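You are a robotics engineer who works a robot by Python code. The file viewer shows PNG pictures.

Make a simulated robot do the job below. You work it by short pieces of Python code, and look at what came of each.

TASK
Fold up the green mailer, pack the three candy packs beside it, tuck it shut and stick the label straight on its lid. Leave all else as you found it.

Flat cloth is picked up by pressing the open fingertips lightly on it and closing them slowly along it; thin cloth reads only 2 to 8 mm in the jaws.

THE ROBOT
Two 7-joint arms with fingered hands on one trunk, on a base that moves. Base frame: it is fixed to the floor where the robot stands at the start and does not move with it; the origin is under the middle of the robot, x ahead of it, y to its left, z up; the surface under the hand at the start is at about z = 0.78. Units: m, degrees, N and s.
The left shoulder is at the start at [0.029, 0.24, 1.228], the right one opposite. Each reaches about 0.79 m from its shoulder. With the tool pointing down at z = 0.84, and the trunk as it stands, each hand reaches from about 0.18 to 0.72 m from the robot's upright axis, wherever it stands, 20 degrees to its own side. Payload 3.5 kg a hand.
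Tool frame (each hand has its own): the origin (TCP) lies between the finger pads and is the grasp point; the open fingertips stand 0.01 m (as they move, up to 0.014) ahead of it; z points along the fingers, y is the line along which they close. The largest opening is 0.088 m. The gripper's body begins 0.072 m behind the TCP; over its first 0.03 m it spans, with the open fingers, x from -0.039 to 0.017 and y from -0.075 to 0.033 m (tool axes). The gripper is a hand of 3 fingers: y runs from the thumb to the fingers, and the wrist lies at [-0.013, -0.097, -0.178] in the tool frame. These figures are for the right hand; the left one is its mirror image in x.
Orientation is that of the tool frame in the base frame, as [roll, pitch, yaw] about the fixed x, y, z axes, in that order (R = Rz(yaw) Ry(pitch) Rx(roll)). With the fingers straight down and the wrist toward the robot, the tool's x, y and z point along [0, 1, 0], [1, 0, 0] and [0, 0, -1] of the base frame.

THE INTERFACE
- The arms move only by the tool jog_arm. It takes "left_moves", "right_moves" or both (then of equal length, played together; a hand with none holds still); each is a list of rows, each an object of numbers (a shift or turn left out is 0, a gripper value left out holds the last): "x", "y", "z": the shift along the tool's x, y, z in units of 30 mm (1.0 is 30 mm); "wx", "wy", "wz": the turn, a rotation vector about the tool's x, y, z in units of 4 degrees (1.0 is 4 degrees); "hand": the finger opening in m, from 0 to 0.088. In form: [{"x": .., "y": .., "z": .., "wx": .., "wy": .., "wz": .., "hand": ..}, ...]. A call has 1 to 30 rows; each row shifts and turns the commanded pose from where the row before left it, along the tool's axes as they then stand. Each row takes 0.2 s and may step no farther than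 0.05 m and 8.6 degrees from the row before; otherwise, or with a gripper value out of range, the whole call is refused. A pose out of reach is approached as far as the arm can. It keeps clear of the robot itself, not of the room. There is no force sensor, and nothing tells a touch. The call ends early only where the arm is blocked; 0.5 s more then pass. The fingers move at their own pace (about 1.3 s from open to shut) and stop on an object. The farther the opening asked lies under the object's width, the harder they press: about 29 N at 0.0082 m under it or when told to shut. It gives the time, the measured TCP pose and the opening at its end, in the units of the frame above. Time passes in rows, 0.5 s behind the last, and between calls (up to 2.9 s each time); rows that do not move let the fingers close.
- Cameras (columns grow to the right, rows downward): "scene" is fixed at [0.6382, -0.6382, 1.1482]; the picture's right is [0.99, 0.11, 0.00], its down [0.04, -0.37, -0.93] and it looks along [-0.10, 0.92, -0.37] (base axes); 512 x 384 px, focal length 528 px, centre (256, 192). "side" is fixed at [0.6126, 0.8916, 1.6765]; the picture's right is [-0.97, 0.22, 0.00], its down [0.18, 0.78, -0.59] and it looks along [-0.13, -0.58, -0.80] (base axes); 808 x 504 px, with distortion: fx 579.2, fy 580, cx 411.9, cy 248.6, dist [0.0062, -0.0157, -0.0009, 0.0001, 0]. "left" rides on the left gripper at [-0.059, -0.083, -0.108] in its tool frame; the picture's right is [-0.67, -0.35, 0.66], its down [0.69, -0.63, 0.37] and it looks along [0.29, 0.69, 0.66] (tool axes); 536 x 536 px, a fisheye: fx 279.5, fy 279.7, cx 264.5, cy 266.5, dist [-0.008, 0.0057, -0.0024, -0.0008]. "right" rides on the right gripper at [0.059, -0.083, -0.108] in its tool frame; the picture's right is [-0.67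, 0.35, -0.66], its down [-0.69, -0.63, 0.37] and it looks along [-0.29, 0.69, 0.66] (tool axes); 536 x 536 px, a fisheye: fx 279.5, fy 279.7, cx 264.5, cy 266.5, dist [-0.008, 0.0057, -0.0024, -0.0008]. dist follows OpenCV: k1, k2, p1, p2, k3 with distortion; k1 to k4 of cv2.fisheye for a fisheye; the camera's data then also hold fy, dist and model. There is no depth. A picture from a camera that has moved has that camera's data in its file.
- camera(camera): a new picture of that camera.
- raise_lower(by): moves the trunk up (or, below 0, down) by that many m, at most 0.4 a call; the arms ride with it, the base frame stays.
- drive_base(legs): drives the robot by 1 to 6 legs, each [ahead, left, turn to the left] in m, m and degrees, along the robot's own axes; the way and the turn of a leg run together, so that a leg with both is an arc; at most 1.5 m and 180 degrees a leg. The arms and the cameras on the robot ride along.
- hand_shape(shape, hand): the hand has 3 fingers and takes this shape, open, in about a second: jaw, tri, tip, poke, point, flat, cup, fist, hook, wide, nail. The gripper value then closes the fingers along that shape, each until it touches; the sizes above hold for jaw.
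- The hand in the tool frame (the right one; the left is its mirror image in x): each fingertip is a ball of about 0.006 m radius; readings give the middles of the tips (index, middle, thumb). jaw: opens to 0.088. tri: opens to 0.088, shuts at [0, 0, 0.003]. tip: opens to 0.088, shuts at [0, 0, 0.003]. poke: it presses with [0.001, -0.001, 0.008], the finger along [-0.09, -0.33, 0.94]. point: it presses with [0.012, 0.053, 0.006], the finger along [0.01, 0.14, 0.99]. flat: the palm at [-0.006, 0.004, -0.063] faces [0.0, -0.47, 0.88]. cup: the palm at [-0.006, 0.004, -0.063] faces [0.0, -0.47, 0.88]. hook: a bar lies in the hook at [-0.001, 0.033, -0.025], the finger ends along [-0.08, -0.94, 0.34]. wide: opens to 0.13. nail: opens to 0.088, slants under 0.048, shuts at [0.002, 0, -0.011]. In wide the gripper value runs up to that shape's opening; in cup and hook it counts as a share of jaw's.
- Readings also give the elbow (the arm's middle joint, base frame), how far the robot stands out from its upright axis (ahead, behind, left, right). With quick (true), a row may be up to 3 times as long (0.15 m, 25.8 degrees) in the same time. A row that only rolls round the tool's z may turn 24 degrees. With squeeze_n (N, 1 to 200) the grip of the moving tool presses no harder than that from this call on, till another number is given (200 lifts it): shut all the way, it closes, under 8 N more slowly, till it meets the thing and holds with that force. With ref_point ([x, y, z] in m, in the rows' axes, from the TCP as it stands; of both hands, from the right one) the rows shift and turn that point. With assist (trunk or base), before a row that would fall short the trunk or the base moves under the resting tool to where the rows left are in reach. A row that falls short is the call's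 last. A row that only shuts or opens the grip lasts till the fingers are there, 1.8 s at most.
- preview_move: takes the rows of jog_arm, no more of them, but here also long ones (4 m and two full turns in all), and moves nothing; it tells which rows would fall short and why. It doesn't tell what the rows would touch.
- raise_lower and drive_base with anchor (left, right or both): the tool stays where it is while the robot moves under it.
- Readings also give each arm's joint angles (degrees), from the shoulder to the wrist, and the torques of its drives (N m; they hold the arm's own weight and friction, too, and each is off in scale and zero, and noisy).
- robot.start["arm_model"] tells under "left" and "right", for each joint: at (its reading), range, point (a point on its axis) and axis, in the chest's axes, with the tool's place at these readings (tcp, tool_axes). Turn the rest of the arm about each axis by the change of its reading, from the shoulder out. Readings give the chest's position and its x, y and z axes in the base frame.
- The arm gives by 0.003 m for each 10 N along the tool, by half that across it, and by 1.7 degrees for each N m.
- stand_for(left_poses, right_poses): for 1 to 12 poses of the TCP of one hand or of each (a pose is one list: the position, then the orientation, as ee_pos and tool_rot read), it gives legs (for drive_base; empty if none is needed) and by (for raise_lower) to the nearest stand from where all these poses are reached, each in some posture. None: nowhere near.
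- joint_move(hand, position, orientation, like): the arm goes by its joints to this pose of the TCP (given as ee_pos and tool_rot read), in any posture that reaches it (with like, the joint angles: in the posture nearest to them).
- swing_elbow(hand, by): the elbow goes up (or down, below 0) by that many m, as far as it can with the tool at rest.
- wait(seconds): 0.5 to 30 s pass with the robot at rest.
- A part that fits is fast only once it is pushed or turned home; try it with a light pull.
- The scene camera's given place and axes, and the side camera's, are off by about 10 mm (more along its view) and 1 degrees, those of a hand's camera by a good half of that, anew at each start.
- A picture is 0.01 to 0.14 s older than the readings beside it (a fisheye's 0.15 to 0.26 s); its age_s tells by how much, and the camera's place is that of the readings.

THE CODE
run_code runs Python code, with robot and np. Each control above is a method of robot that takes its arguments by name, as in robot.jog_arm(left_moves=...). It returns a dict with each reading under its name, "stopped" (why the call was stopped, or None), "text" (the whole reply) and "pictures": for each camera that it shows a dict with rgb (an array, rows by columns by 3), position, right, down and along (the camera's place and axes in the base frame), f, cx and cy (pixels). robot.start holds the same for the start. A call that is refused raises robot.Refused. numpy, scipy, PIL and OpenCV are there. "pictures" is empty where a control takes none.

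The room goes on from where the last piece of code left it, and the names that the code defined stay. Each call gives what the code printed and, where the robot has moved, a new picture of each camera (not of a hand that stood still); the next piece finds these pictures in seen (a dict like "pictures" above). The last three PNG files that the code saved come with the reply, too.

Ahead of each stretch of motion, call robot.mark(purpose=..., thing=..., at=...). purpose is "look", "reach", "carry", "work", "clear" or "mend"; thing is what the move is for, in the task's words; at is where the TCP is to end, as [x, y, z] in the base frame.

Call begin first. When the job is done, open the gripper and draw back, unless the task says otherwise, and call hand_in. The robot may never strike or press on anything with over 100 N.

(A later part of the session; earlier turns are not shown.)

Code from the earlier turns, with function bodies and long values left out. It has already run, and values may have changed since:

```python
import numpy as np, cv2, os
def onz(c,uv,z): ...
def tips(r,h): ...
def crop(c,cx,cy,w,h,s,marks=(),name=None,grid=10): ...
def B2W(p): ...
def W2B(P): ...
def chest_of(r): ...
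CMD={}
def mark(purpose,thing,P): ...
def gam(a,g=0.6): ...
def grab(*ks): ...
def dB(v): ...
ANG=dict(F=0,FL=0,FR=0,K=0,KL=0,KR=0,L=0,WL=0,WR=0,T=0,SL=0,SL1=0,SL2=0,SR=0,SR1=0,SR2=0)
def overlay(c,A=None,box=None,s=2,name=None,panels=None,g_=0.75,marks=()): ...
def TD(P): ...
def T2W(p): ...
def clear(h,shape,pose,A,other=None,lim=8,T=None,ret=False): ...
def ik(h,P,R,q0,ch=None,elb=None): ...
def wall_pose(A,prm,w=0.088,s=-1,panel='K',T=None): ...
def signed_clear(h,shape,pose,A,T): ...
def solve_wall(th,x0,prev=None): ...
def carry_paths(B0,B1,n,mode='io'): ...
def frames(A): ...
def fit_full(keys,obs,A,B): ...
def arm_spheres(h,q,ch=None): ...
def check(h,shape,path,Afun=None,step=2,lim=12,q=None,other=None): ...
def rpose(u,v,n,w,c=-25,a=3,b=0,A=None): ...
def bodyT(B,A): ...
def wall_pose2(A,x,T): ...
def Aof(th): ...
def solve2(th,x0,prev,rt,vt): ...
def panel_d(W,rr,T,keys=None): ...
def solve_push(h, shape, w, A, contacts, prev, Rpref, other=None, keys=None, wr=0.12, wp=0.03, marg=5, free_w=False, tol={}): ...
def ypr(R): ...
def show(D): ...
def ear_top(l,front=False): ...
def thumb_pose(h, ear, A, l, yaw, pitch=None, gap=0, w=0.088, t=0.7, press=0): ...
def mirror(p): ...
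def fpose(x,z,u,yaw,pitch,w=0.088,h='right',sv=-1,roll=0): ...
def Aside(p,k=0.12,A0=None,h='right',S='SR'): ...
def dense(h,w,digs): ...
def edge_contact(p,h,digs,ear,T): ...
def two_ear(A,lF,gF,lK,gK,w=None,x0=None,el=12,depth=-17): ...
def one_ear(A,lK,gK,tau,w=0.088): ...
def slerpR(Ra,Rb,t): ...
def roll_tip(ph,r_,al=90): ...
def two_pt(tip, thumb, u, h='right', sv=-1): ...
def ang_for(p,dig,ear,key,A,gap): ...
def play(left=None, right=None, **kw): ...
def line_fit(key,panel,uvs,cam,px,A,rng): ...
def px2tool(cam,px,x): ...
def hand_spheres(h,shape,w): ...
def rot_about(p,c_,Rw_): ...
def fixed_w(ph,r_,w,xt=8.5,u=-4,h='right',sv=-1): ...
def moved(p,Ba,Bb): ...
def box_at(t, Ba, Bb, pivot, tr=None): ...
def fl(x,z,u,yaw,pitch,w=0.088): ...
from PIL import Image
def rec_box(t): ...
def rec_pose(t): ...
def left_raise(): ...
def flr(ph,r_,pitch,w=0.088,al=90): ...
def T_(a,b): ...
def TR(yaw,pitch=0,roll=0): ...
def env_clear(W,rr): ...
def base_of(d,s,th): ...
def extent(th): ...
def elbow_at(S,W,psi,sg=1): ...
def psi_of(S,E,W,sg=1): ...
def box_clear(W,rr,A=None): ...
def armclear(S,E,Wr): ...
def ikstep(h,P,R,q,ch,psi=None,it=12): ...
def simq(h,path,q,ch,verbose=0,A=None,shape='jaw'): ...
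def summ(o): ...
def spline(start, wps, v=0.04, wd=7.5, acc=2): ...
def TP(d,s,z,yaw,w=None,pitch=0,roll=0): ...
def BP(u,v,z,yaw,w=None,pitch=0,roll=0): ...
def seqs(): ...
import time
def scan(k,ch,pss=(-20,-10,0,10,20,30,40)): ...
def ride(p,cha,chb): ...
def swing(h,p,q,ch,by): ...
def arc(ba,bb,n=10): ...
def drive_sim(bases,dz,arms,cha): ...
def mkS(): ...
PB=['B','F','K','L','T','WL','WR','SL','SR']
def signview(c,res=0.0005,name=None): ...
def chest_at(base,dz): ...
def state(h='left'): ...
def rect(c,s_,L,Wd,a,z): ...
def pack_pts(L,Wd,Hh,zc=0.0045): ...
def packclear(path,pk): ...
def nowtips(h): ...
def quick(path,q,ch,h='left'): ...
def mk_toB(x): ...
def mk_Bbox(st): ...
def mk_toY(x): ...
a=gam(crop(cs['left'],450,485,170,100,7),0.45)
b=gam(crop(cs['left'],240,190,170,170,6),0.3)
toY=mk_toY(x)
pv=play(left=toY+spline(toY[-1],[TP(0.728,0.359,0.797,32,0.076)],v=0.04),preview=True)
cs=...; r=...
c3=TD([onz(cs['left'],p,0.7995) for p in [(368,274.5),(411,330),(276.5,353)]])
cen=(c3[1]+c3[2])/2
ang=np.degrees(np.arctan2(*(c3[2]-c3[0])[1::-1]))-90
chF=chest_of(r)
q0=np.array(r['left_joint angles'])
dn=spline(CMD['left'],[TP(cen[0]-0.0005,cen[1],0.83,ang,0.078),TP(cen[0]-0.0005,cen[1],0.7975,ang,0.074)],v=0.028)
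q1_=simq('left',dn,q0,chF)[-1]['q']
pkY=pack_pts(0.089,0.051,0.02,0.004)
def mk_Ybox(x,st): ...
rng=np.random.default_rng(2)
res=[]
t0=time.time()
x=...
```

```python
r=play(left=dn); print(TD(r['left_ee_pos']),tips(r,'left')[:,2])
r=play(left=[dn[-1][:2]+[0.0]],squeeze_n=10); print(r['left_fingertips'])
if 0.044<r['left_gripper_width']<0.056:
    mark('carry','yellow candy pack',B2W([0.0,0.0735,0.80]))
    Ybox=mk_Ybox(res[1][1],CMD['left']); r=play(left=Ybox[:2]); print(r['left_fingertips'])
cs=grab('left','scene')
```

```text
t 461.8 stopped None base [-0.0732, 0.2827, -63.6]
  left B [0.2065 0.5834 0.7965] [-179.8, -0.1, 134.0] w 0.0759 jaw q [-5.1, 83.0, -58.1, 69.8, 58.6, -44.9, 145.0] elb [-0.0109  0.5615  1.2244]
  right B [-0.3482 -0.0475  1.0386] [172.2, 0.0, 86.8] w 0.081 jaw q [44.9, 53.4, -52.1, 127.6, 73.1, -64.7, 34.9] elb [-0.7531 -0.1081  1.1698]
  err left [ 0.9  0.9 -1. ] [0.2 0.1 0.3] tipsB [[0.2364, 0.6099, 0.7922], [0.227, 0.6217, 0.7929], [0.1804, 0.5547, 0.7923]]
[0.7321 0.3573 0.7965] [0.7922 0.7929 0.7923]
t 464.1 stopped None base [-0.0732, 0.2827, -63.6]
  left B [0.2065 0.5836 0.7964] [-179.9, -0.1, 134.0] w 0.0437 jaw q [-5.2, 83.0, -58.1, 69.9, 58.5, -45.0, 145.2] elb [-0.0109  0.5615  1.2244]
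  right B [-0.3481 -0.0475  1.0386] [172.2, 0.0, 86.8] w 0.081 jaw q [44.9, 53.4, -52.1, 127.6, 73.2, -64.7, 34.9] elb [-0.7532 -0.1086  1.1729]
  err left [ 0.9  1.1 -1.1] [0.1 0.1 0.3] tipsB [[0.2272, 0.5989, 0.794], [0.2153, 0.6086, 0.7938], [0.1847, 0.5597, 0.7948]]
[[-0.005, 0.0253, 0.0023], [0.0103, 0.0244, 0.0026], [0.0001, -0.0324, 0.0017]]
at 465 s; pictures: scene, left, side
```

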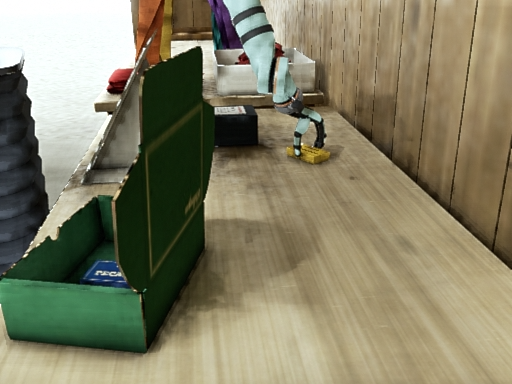

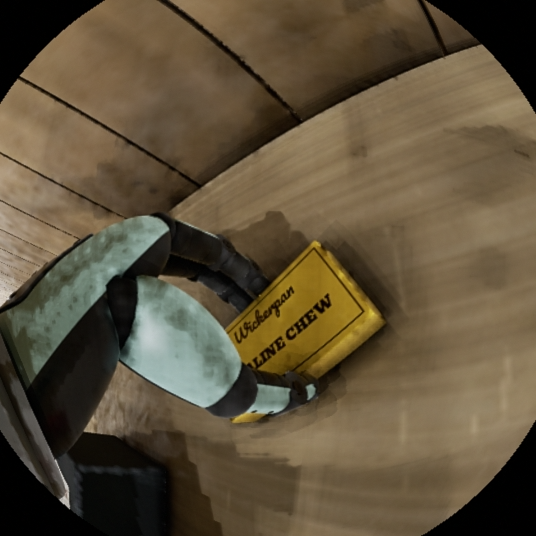

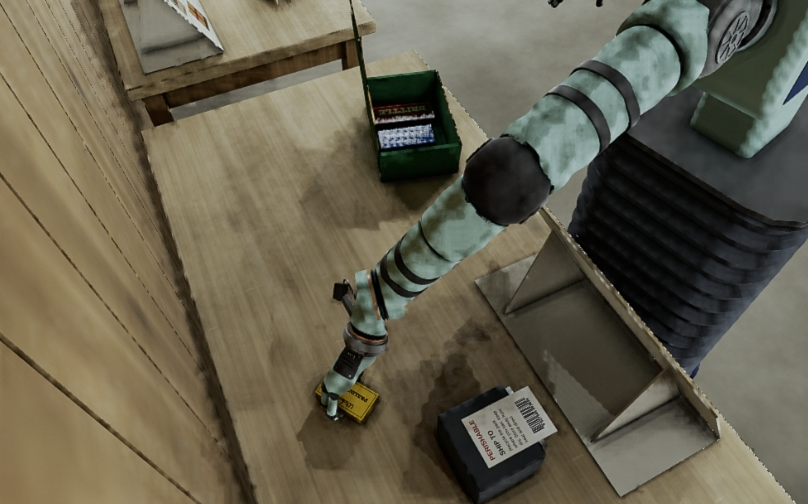

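```python
mark('carry','yellow candy pack',B2W([0.0,0.072,0.80]))
Ybox=mk_Ybox(res[1][1],CMD['left'])
Ybox[-1]=BP(0.0,0.072,0.866,-90,0.0,-2,0); Ybox[-2][0]=Ybox[-2][0]+dB([0,-0.002,0]) if False else Ybox[-2][0]
pv=play(left=Ybox,preview=True)
if 'every row' in pv['text']:
    r=play(left=Ybox); print(r['left_fingertips']); state()
    cs=grab('left','scene','side')
    overlay(cs['left'],ANG,name='/tmp/o3.png',panels=PB+['SL2','SR2'],g_=0.5)
```

```text
25 rows; every row is in reach
left fingertips at the last pose, as now bent (base frame): [[0.387, -0.006, 0.86], [0.402, -0.007, 0.86], [0.396, 0.051, 0.862]]
t 472.0 stopped None base [-0.0732, 0.2827, -63.6]
  left B [0.0003 0.0727 0.8647] [-178.3, 0.2, -4.1] w 0.0443 jaw q [64.3, 69.3, -106.2, 97.1, 35.8, -14.2, 62.9] elb [0.0384 0.3593 1.261 ]
  right B [-0.3487 -0.0483  1.0383] [172.2, 0.0, 86.8] w 0.081 jaw q [45.2, 53.6, -51.9, 128.2, 73.3, -65.2, 35.5] elb [-0.7518 -0.11    1.1704]
  err left [ 0.3  0.7 -1.3] [-0.3 -0.2  0.4] tipsB [[-0.0049, 0.0494, 0.8612], [0.0092, 0.0489, 0.8613], [-0.0004, 0.1064, 0.8628]]
[[-0.0051, 0.0234, 0.0028], [0.009, 0.0238, 0.0027], [-0.0009, -0.0336, 0.0029]]
0 [ 0.387 -0.072  0.865] [65, 69, -107, 97, 36, -14, 63] e=0 psi=36 asign=161 abox=49 hsign=200 hdisp=462 hbox=26 htab=75 dq=1
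elbow [0.507 0.191 1.261]
at 474 s; pictures: scene, left, side, o3.png
```

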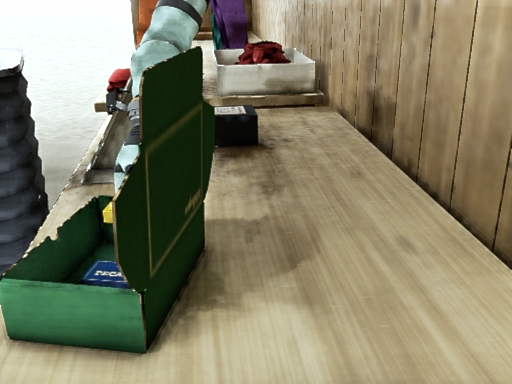

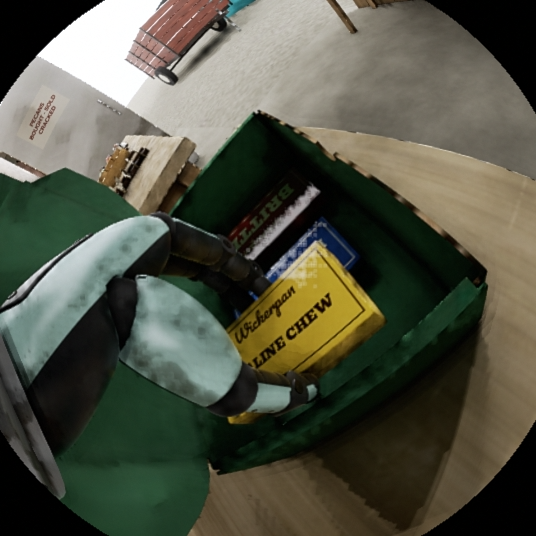

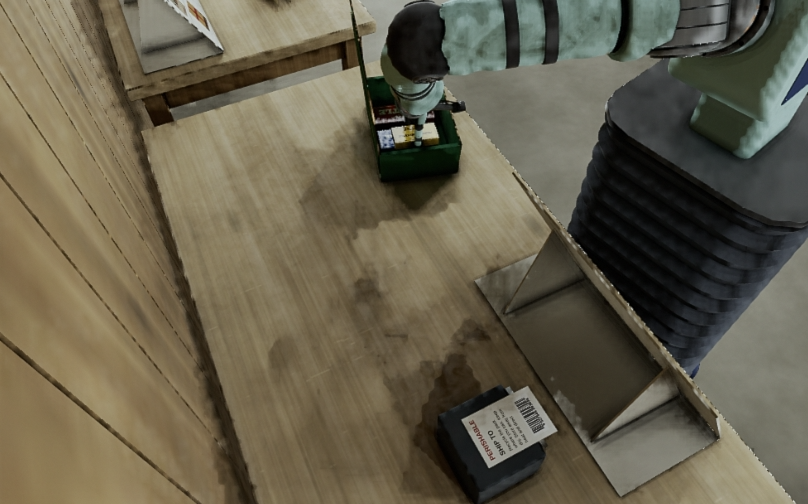

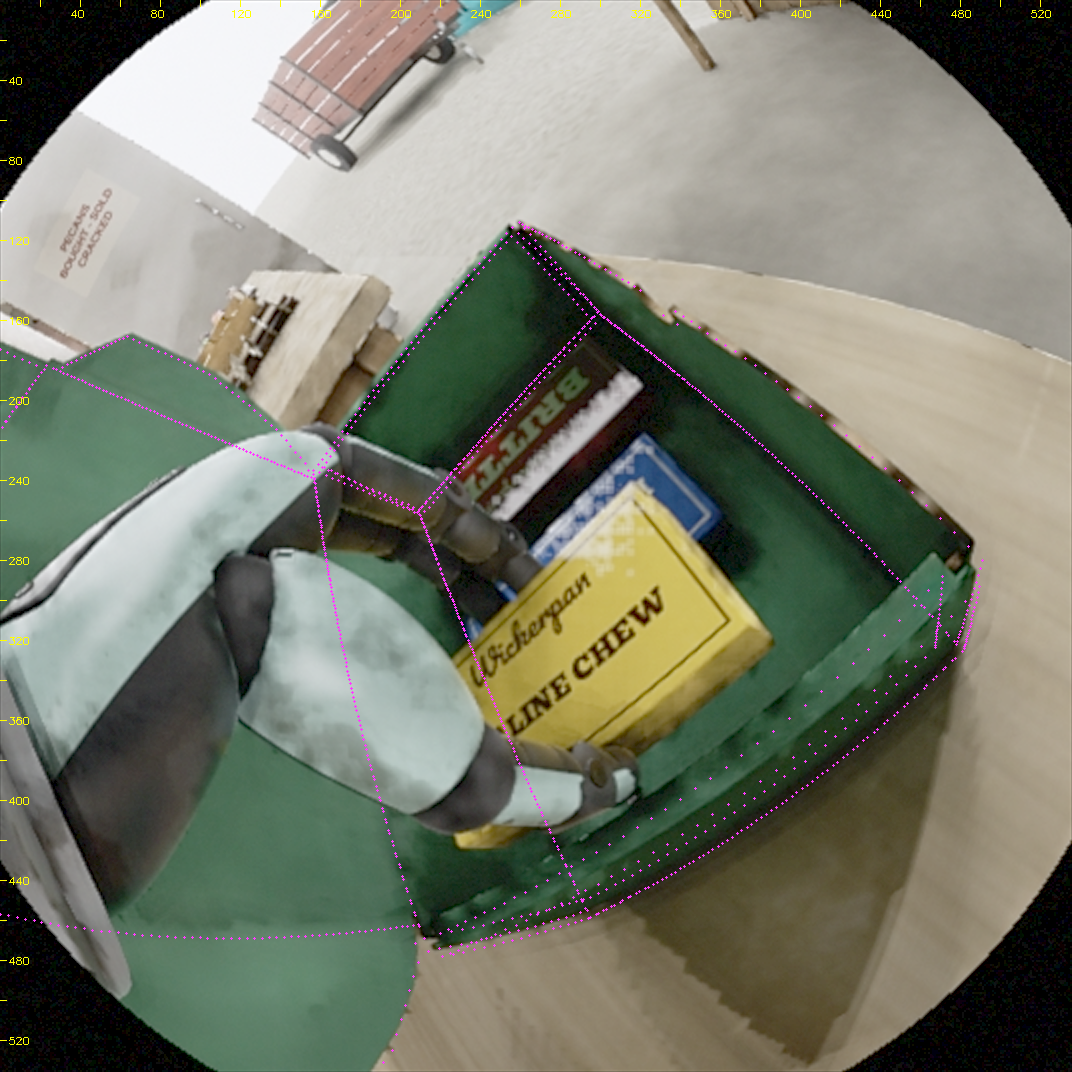

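```python
Image.fromarray(gam(crop(cs['left'],400,350,220,200,5),0.5)).save('/tmp/a.png')
for z in (0.857,0.8605):
    print(z,[np.round(W2B(onz(cs['left'],p,z))[:2]*1000,1).tolist() for p in [(467,276),(400,333),(335,386),(486,285),(400,365),(222,474),(254,114),(200,177)]])
print('blue',np.round(W2B(onz(cs['left'],(360,258),0.7945))*1000,1),np.round(W2B(onz(cs['left'],(322,217),0.7945))*1000,1))
```

```text
0.857 [[-79.9, 113.8], [-44.8, 111.5], [-9.4, 112.1], [-82.9, 122.1], [-37.3, 121.8], [78.1, 123.2], [-80.4, -124.5], [3.7, -122.7]]
0.8605 [[-79.1, 114.7], [-45.1, 112.4], [-10.8, 113.0], [-82.0, 122.7], [-37.9, 122.4], [73.9, 123.8], [-79.6, -116.1], [1.8, -114.4]]
blue [-50.   33.9 794.5] [-50.2 -20.9 794.5]
at 474 s; pictures: a.png
```

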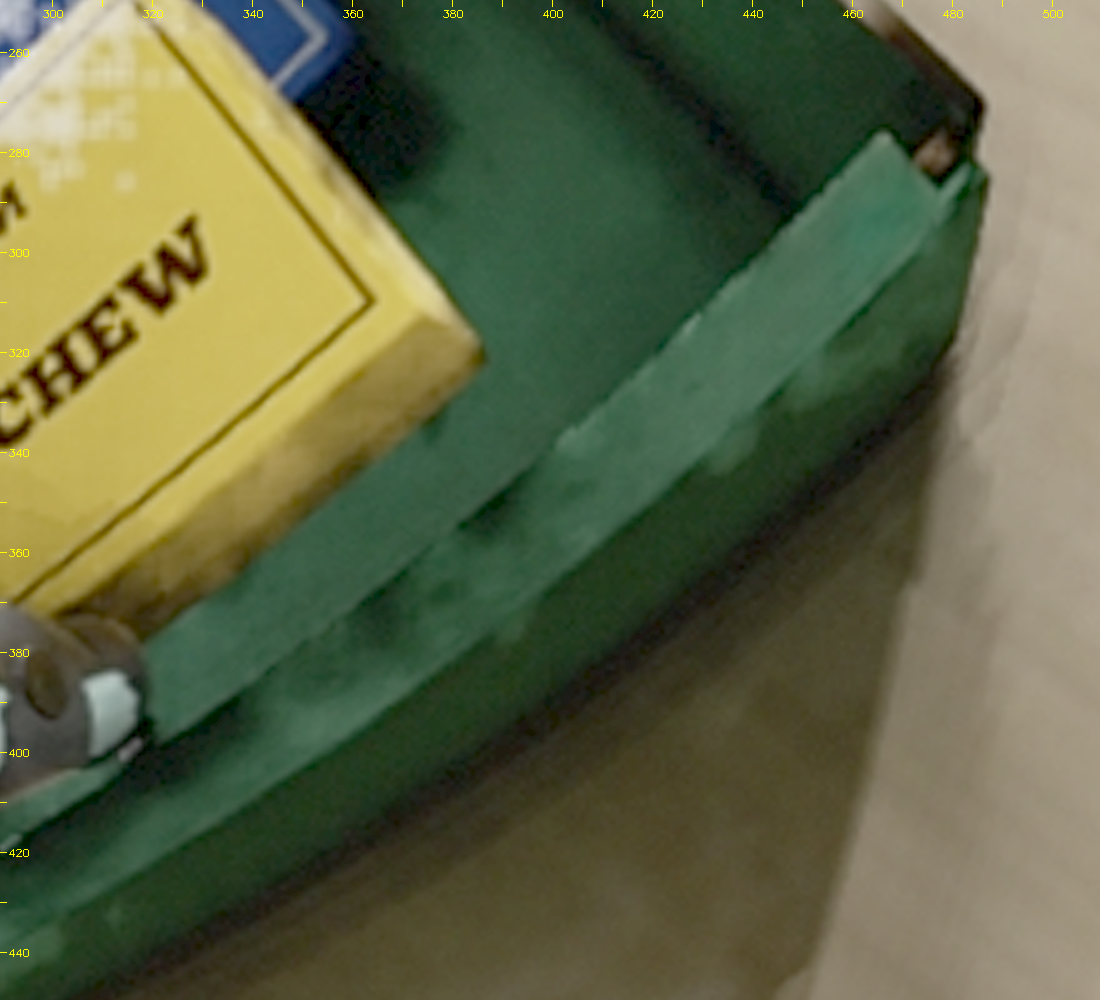

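```python
put=spline(CMD['left'],[BP(0.0,0.0688,0.85,-90,0.0,-2),BP(0.0,0.0688,0.8007,-90,0.0,-2)],v=0.025)
r=play(left=put+[BP(0.0,0.0703,0.8007,-90,0.055,-2),BP(0.0,0.0703,0.8007,-90,0.055,-2)]); print(r['left_fingertips'])
cs=grab('left'); overlay(cs['left'],ANG,name='/tmp/o3.png',panels=PB+['SL2','SR2'],g_=0.5)
```

```text
t 477.5 stopped None base [-0.0732, 0.2827, -63.6]
  left B [0.0004 0.0712 0.8002] [-178.0, -0.1, -4.1] w 0.0519 jaw q [54.1, 61.2, -100.1, 85.4, 30.3, -11.6, 62.0] elb [0.0214 0.3473 1.2051]
  right B [-0.3488 -0.0481  1.0384] [172.0, 0.1, 86.9] w 0.081 jaw q [45.2, 53.6, -51.9, 128.2, 73.3, -65.2, 35.5] elb [-0.7518 -0.11    1.1704]
  err left [ 0.4  0.9 -0.5] [-0.   0.1  0.3] tipsB [[-0.0054, 0.0417, 0.7957], [0.0095, 0.0433, 0.7963], [0.0007, 0.1063, 0.7979]]
[[-0.0057, 0.0297, 0.0035], [0.0092, 0.0279, 0.0029], [0.0001, -0.035, 0.0035]]
at 478 s; pictures: scene, left, side, o3.png
```

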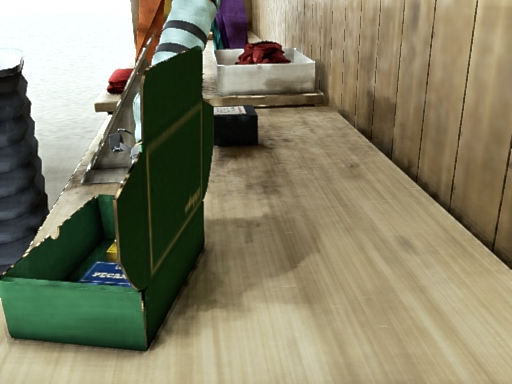

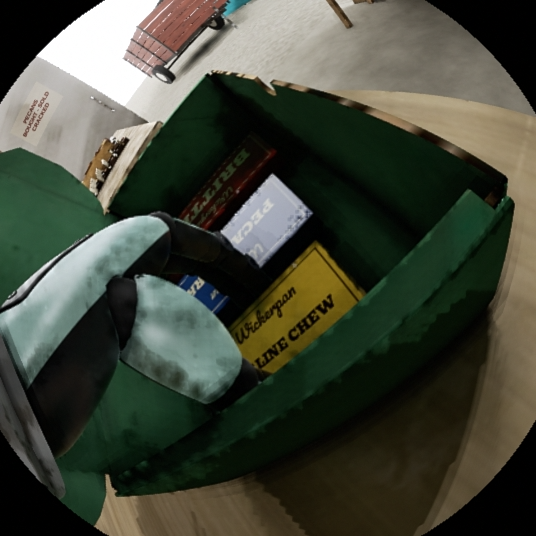

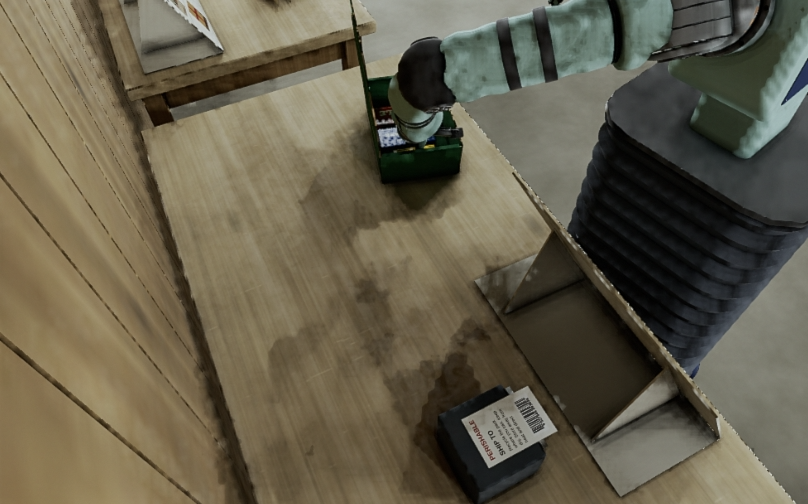

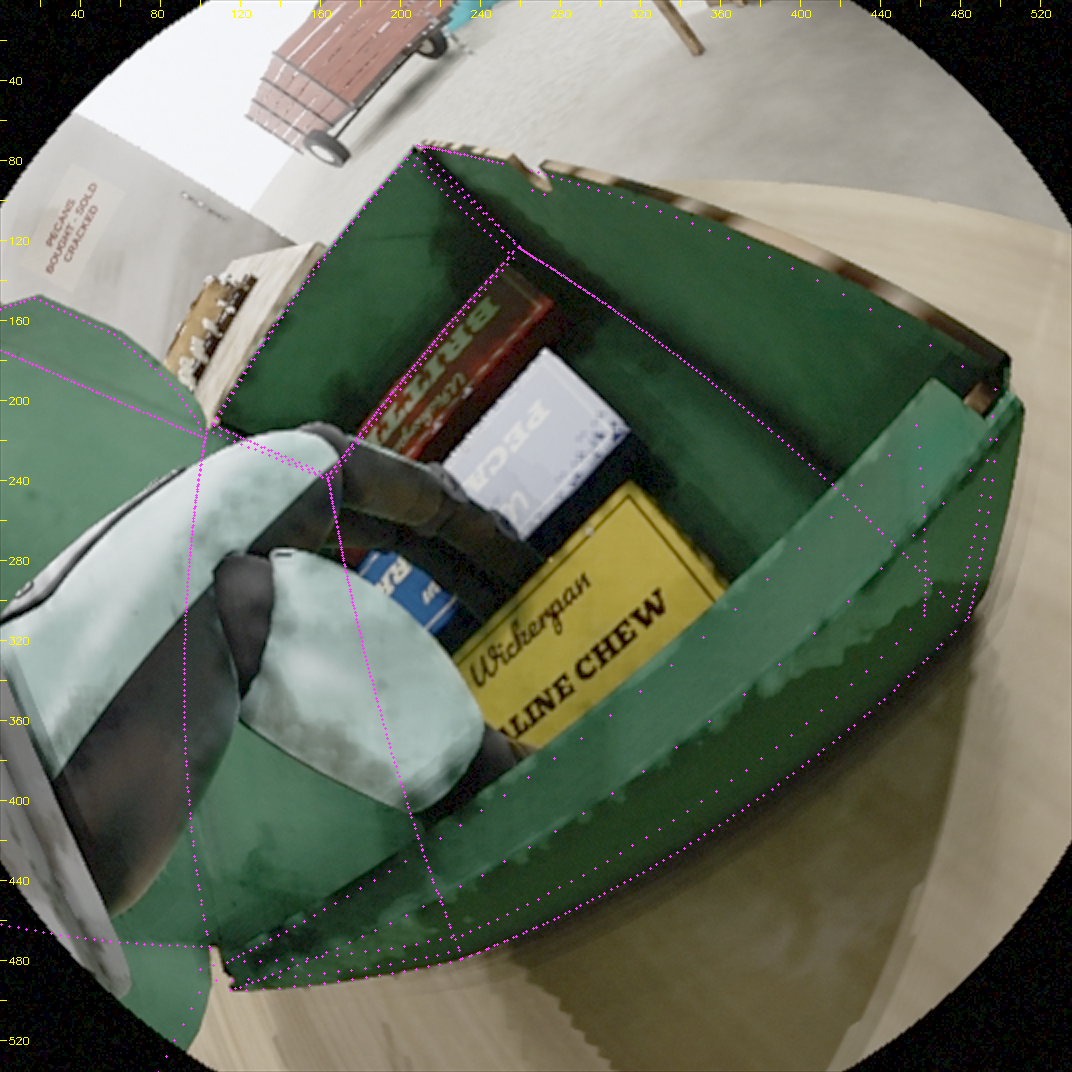

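```python
cs=grab('side','left','scene','right')
overlay(cs['side'],ANG,box=(300,0,520,220),s=5,name='/tmp/o1.png',panels=PB); overlay(cs['scene'],ANG,box=(0,20,340,384),s=3,name='/tmp/o2.png',panels=PB)
```

```text
at 482 s; pictures: o1.png, o2.png
```

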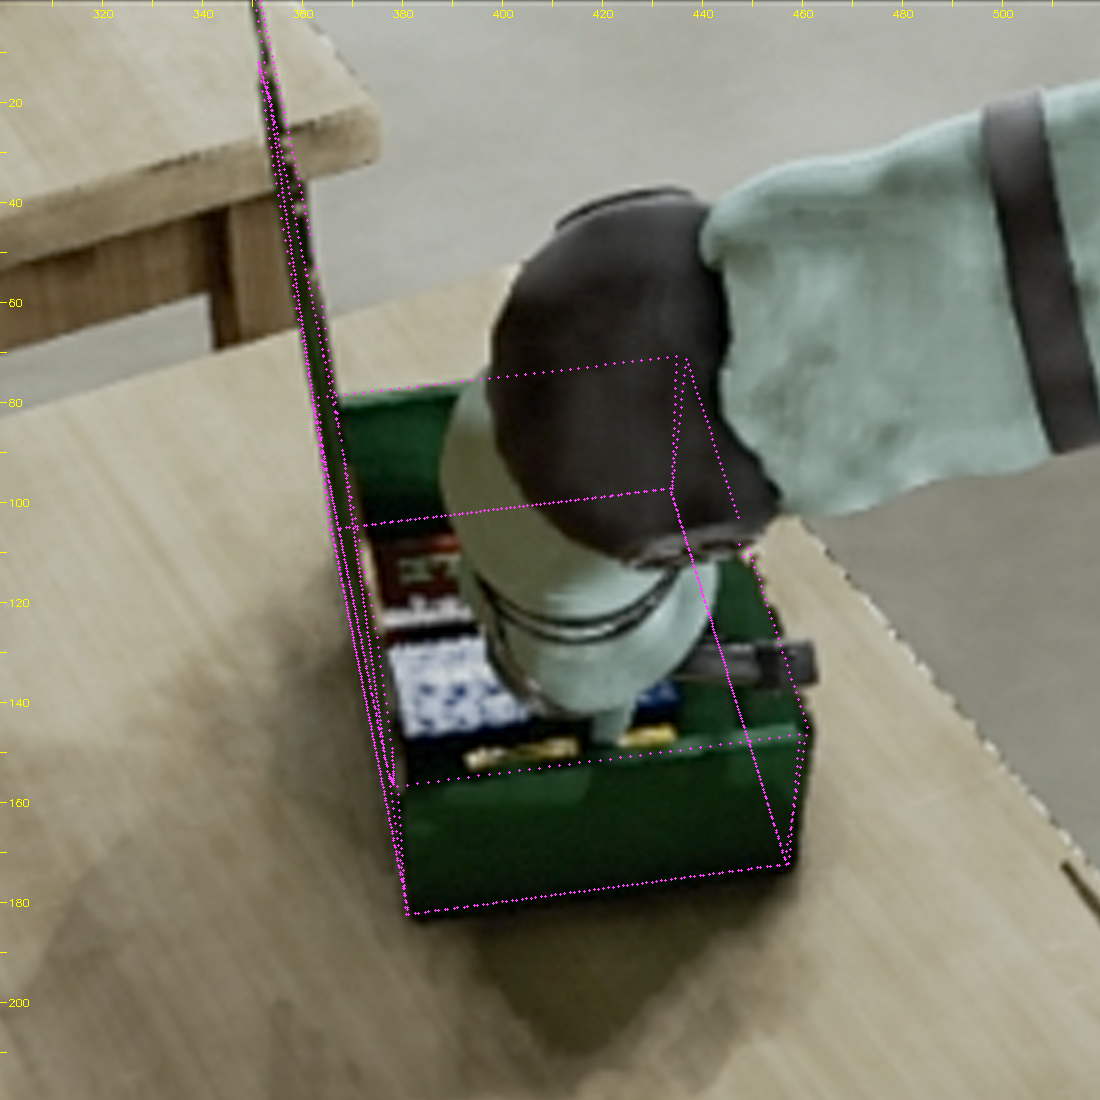

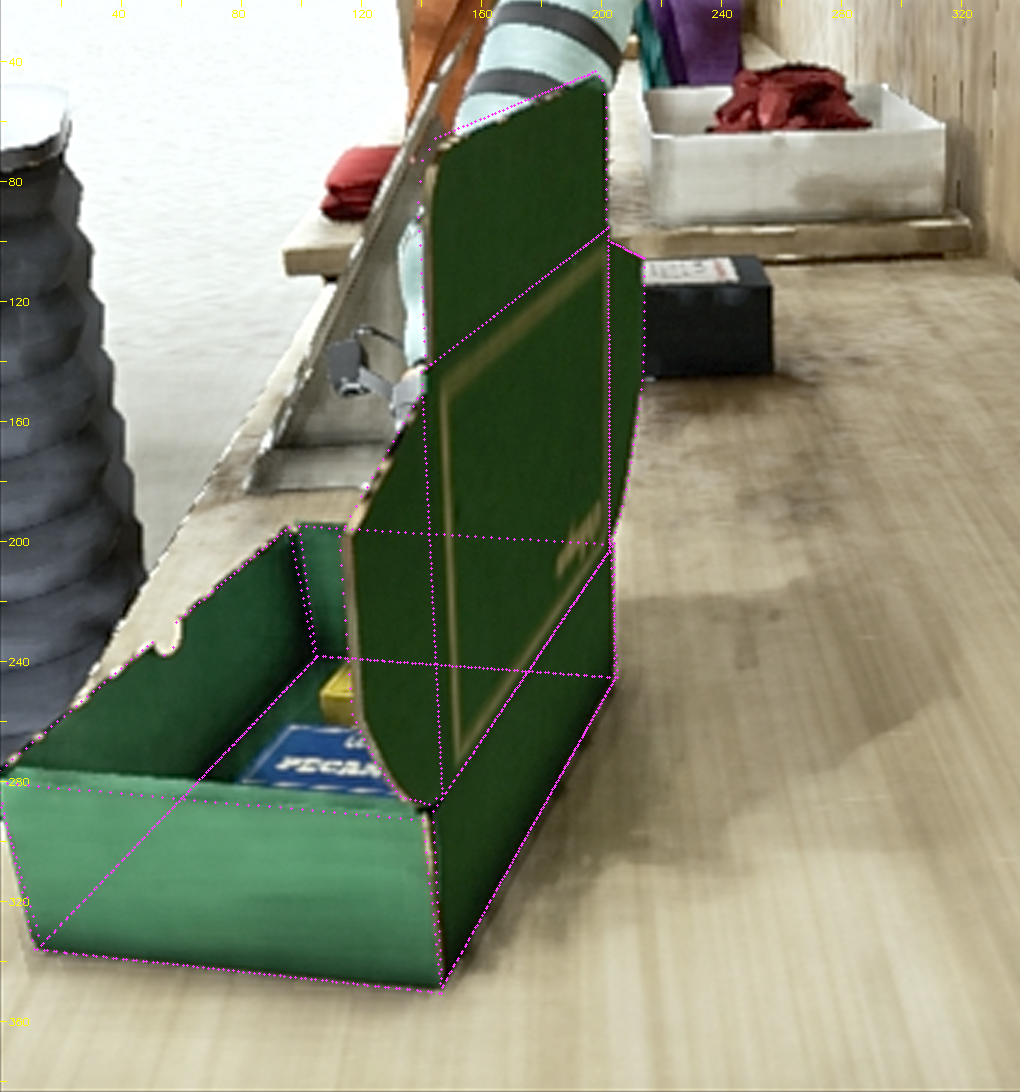

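```python
import inspect
import dis, types
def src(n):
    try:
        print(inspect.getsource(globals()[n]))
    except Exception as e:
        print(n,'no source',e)
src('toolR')
cs=grab('scene','side','left','right')
print(type(cs), cs.keys() if hasattr(cs,'keys') else len(cs))
from PIL import Image
Image.fromarray(cs['side']['rgb']).resize((1616,1008)).save('a_side.png')
Image.fromarray(cs['scene']['rgb']).resize((1024,768)).save('a_scene.png')
Image.fromarray(cs['right']['rgb']).resize((1072,1072)).save('a_right.png')
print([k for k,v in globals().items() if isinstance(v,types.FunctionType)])
```

```text
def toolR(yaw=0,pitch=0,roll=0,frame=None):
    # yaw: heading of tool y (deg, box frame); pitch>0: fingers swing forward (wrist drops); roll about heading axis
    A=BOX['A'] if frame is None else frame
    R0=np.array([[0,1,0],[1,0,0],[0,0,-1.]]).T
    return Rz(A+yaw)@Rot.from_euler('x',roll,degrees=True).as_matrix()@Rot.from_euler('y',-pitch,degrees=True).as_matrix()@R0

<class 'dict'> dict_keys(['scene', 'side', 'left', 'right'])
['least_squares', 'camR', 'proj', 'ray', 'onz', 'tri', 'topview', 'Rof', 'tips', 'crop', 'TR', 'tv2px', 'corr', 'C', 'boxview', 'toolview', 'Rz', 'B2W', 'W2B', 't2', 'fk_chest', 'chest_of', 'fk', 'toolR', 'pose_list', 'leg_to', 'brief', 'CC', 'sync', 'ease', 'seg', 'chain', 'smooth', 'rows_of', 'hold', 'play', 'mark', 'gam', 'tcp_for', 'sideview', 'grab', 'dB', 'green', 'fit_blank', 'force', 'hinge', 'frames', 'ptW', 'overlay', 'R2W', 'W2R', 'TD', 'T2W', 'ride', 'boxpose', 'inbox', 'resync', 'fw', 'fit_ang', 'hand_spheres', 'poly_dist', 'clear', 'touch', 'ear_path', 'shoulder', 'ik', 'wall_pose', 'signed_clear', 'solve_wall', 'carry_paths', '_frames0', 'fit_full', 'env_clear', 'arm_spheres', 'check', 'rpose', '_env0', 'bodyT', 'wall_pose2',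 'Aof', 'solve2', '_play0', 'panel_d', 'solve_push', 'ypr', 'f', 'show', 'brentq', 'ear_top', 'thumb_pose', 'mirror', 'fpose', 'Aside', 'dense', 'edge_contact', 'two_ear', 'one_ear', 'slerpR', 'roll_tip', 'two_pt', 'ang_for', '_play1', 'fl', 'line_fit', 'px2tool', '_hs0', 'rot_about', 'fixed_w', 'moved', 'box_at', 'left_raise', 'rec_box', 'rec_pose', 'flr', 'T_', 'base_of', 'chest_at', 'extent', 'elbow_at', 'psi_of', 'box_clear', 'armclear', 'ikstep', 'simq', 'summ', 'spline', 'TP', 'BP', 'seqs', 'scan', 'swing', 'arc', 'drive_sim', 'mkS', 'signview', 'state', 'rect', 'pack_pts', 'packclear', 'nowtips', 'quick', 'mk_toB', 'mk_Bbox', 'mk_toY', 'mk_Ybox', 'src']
at 485 s; pictures: a_side.png, a_scene.png, a_right.png
```

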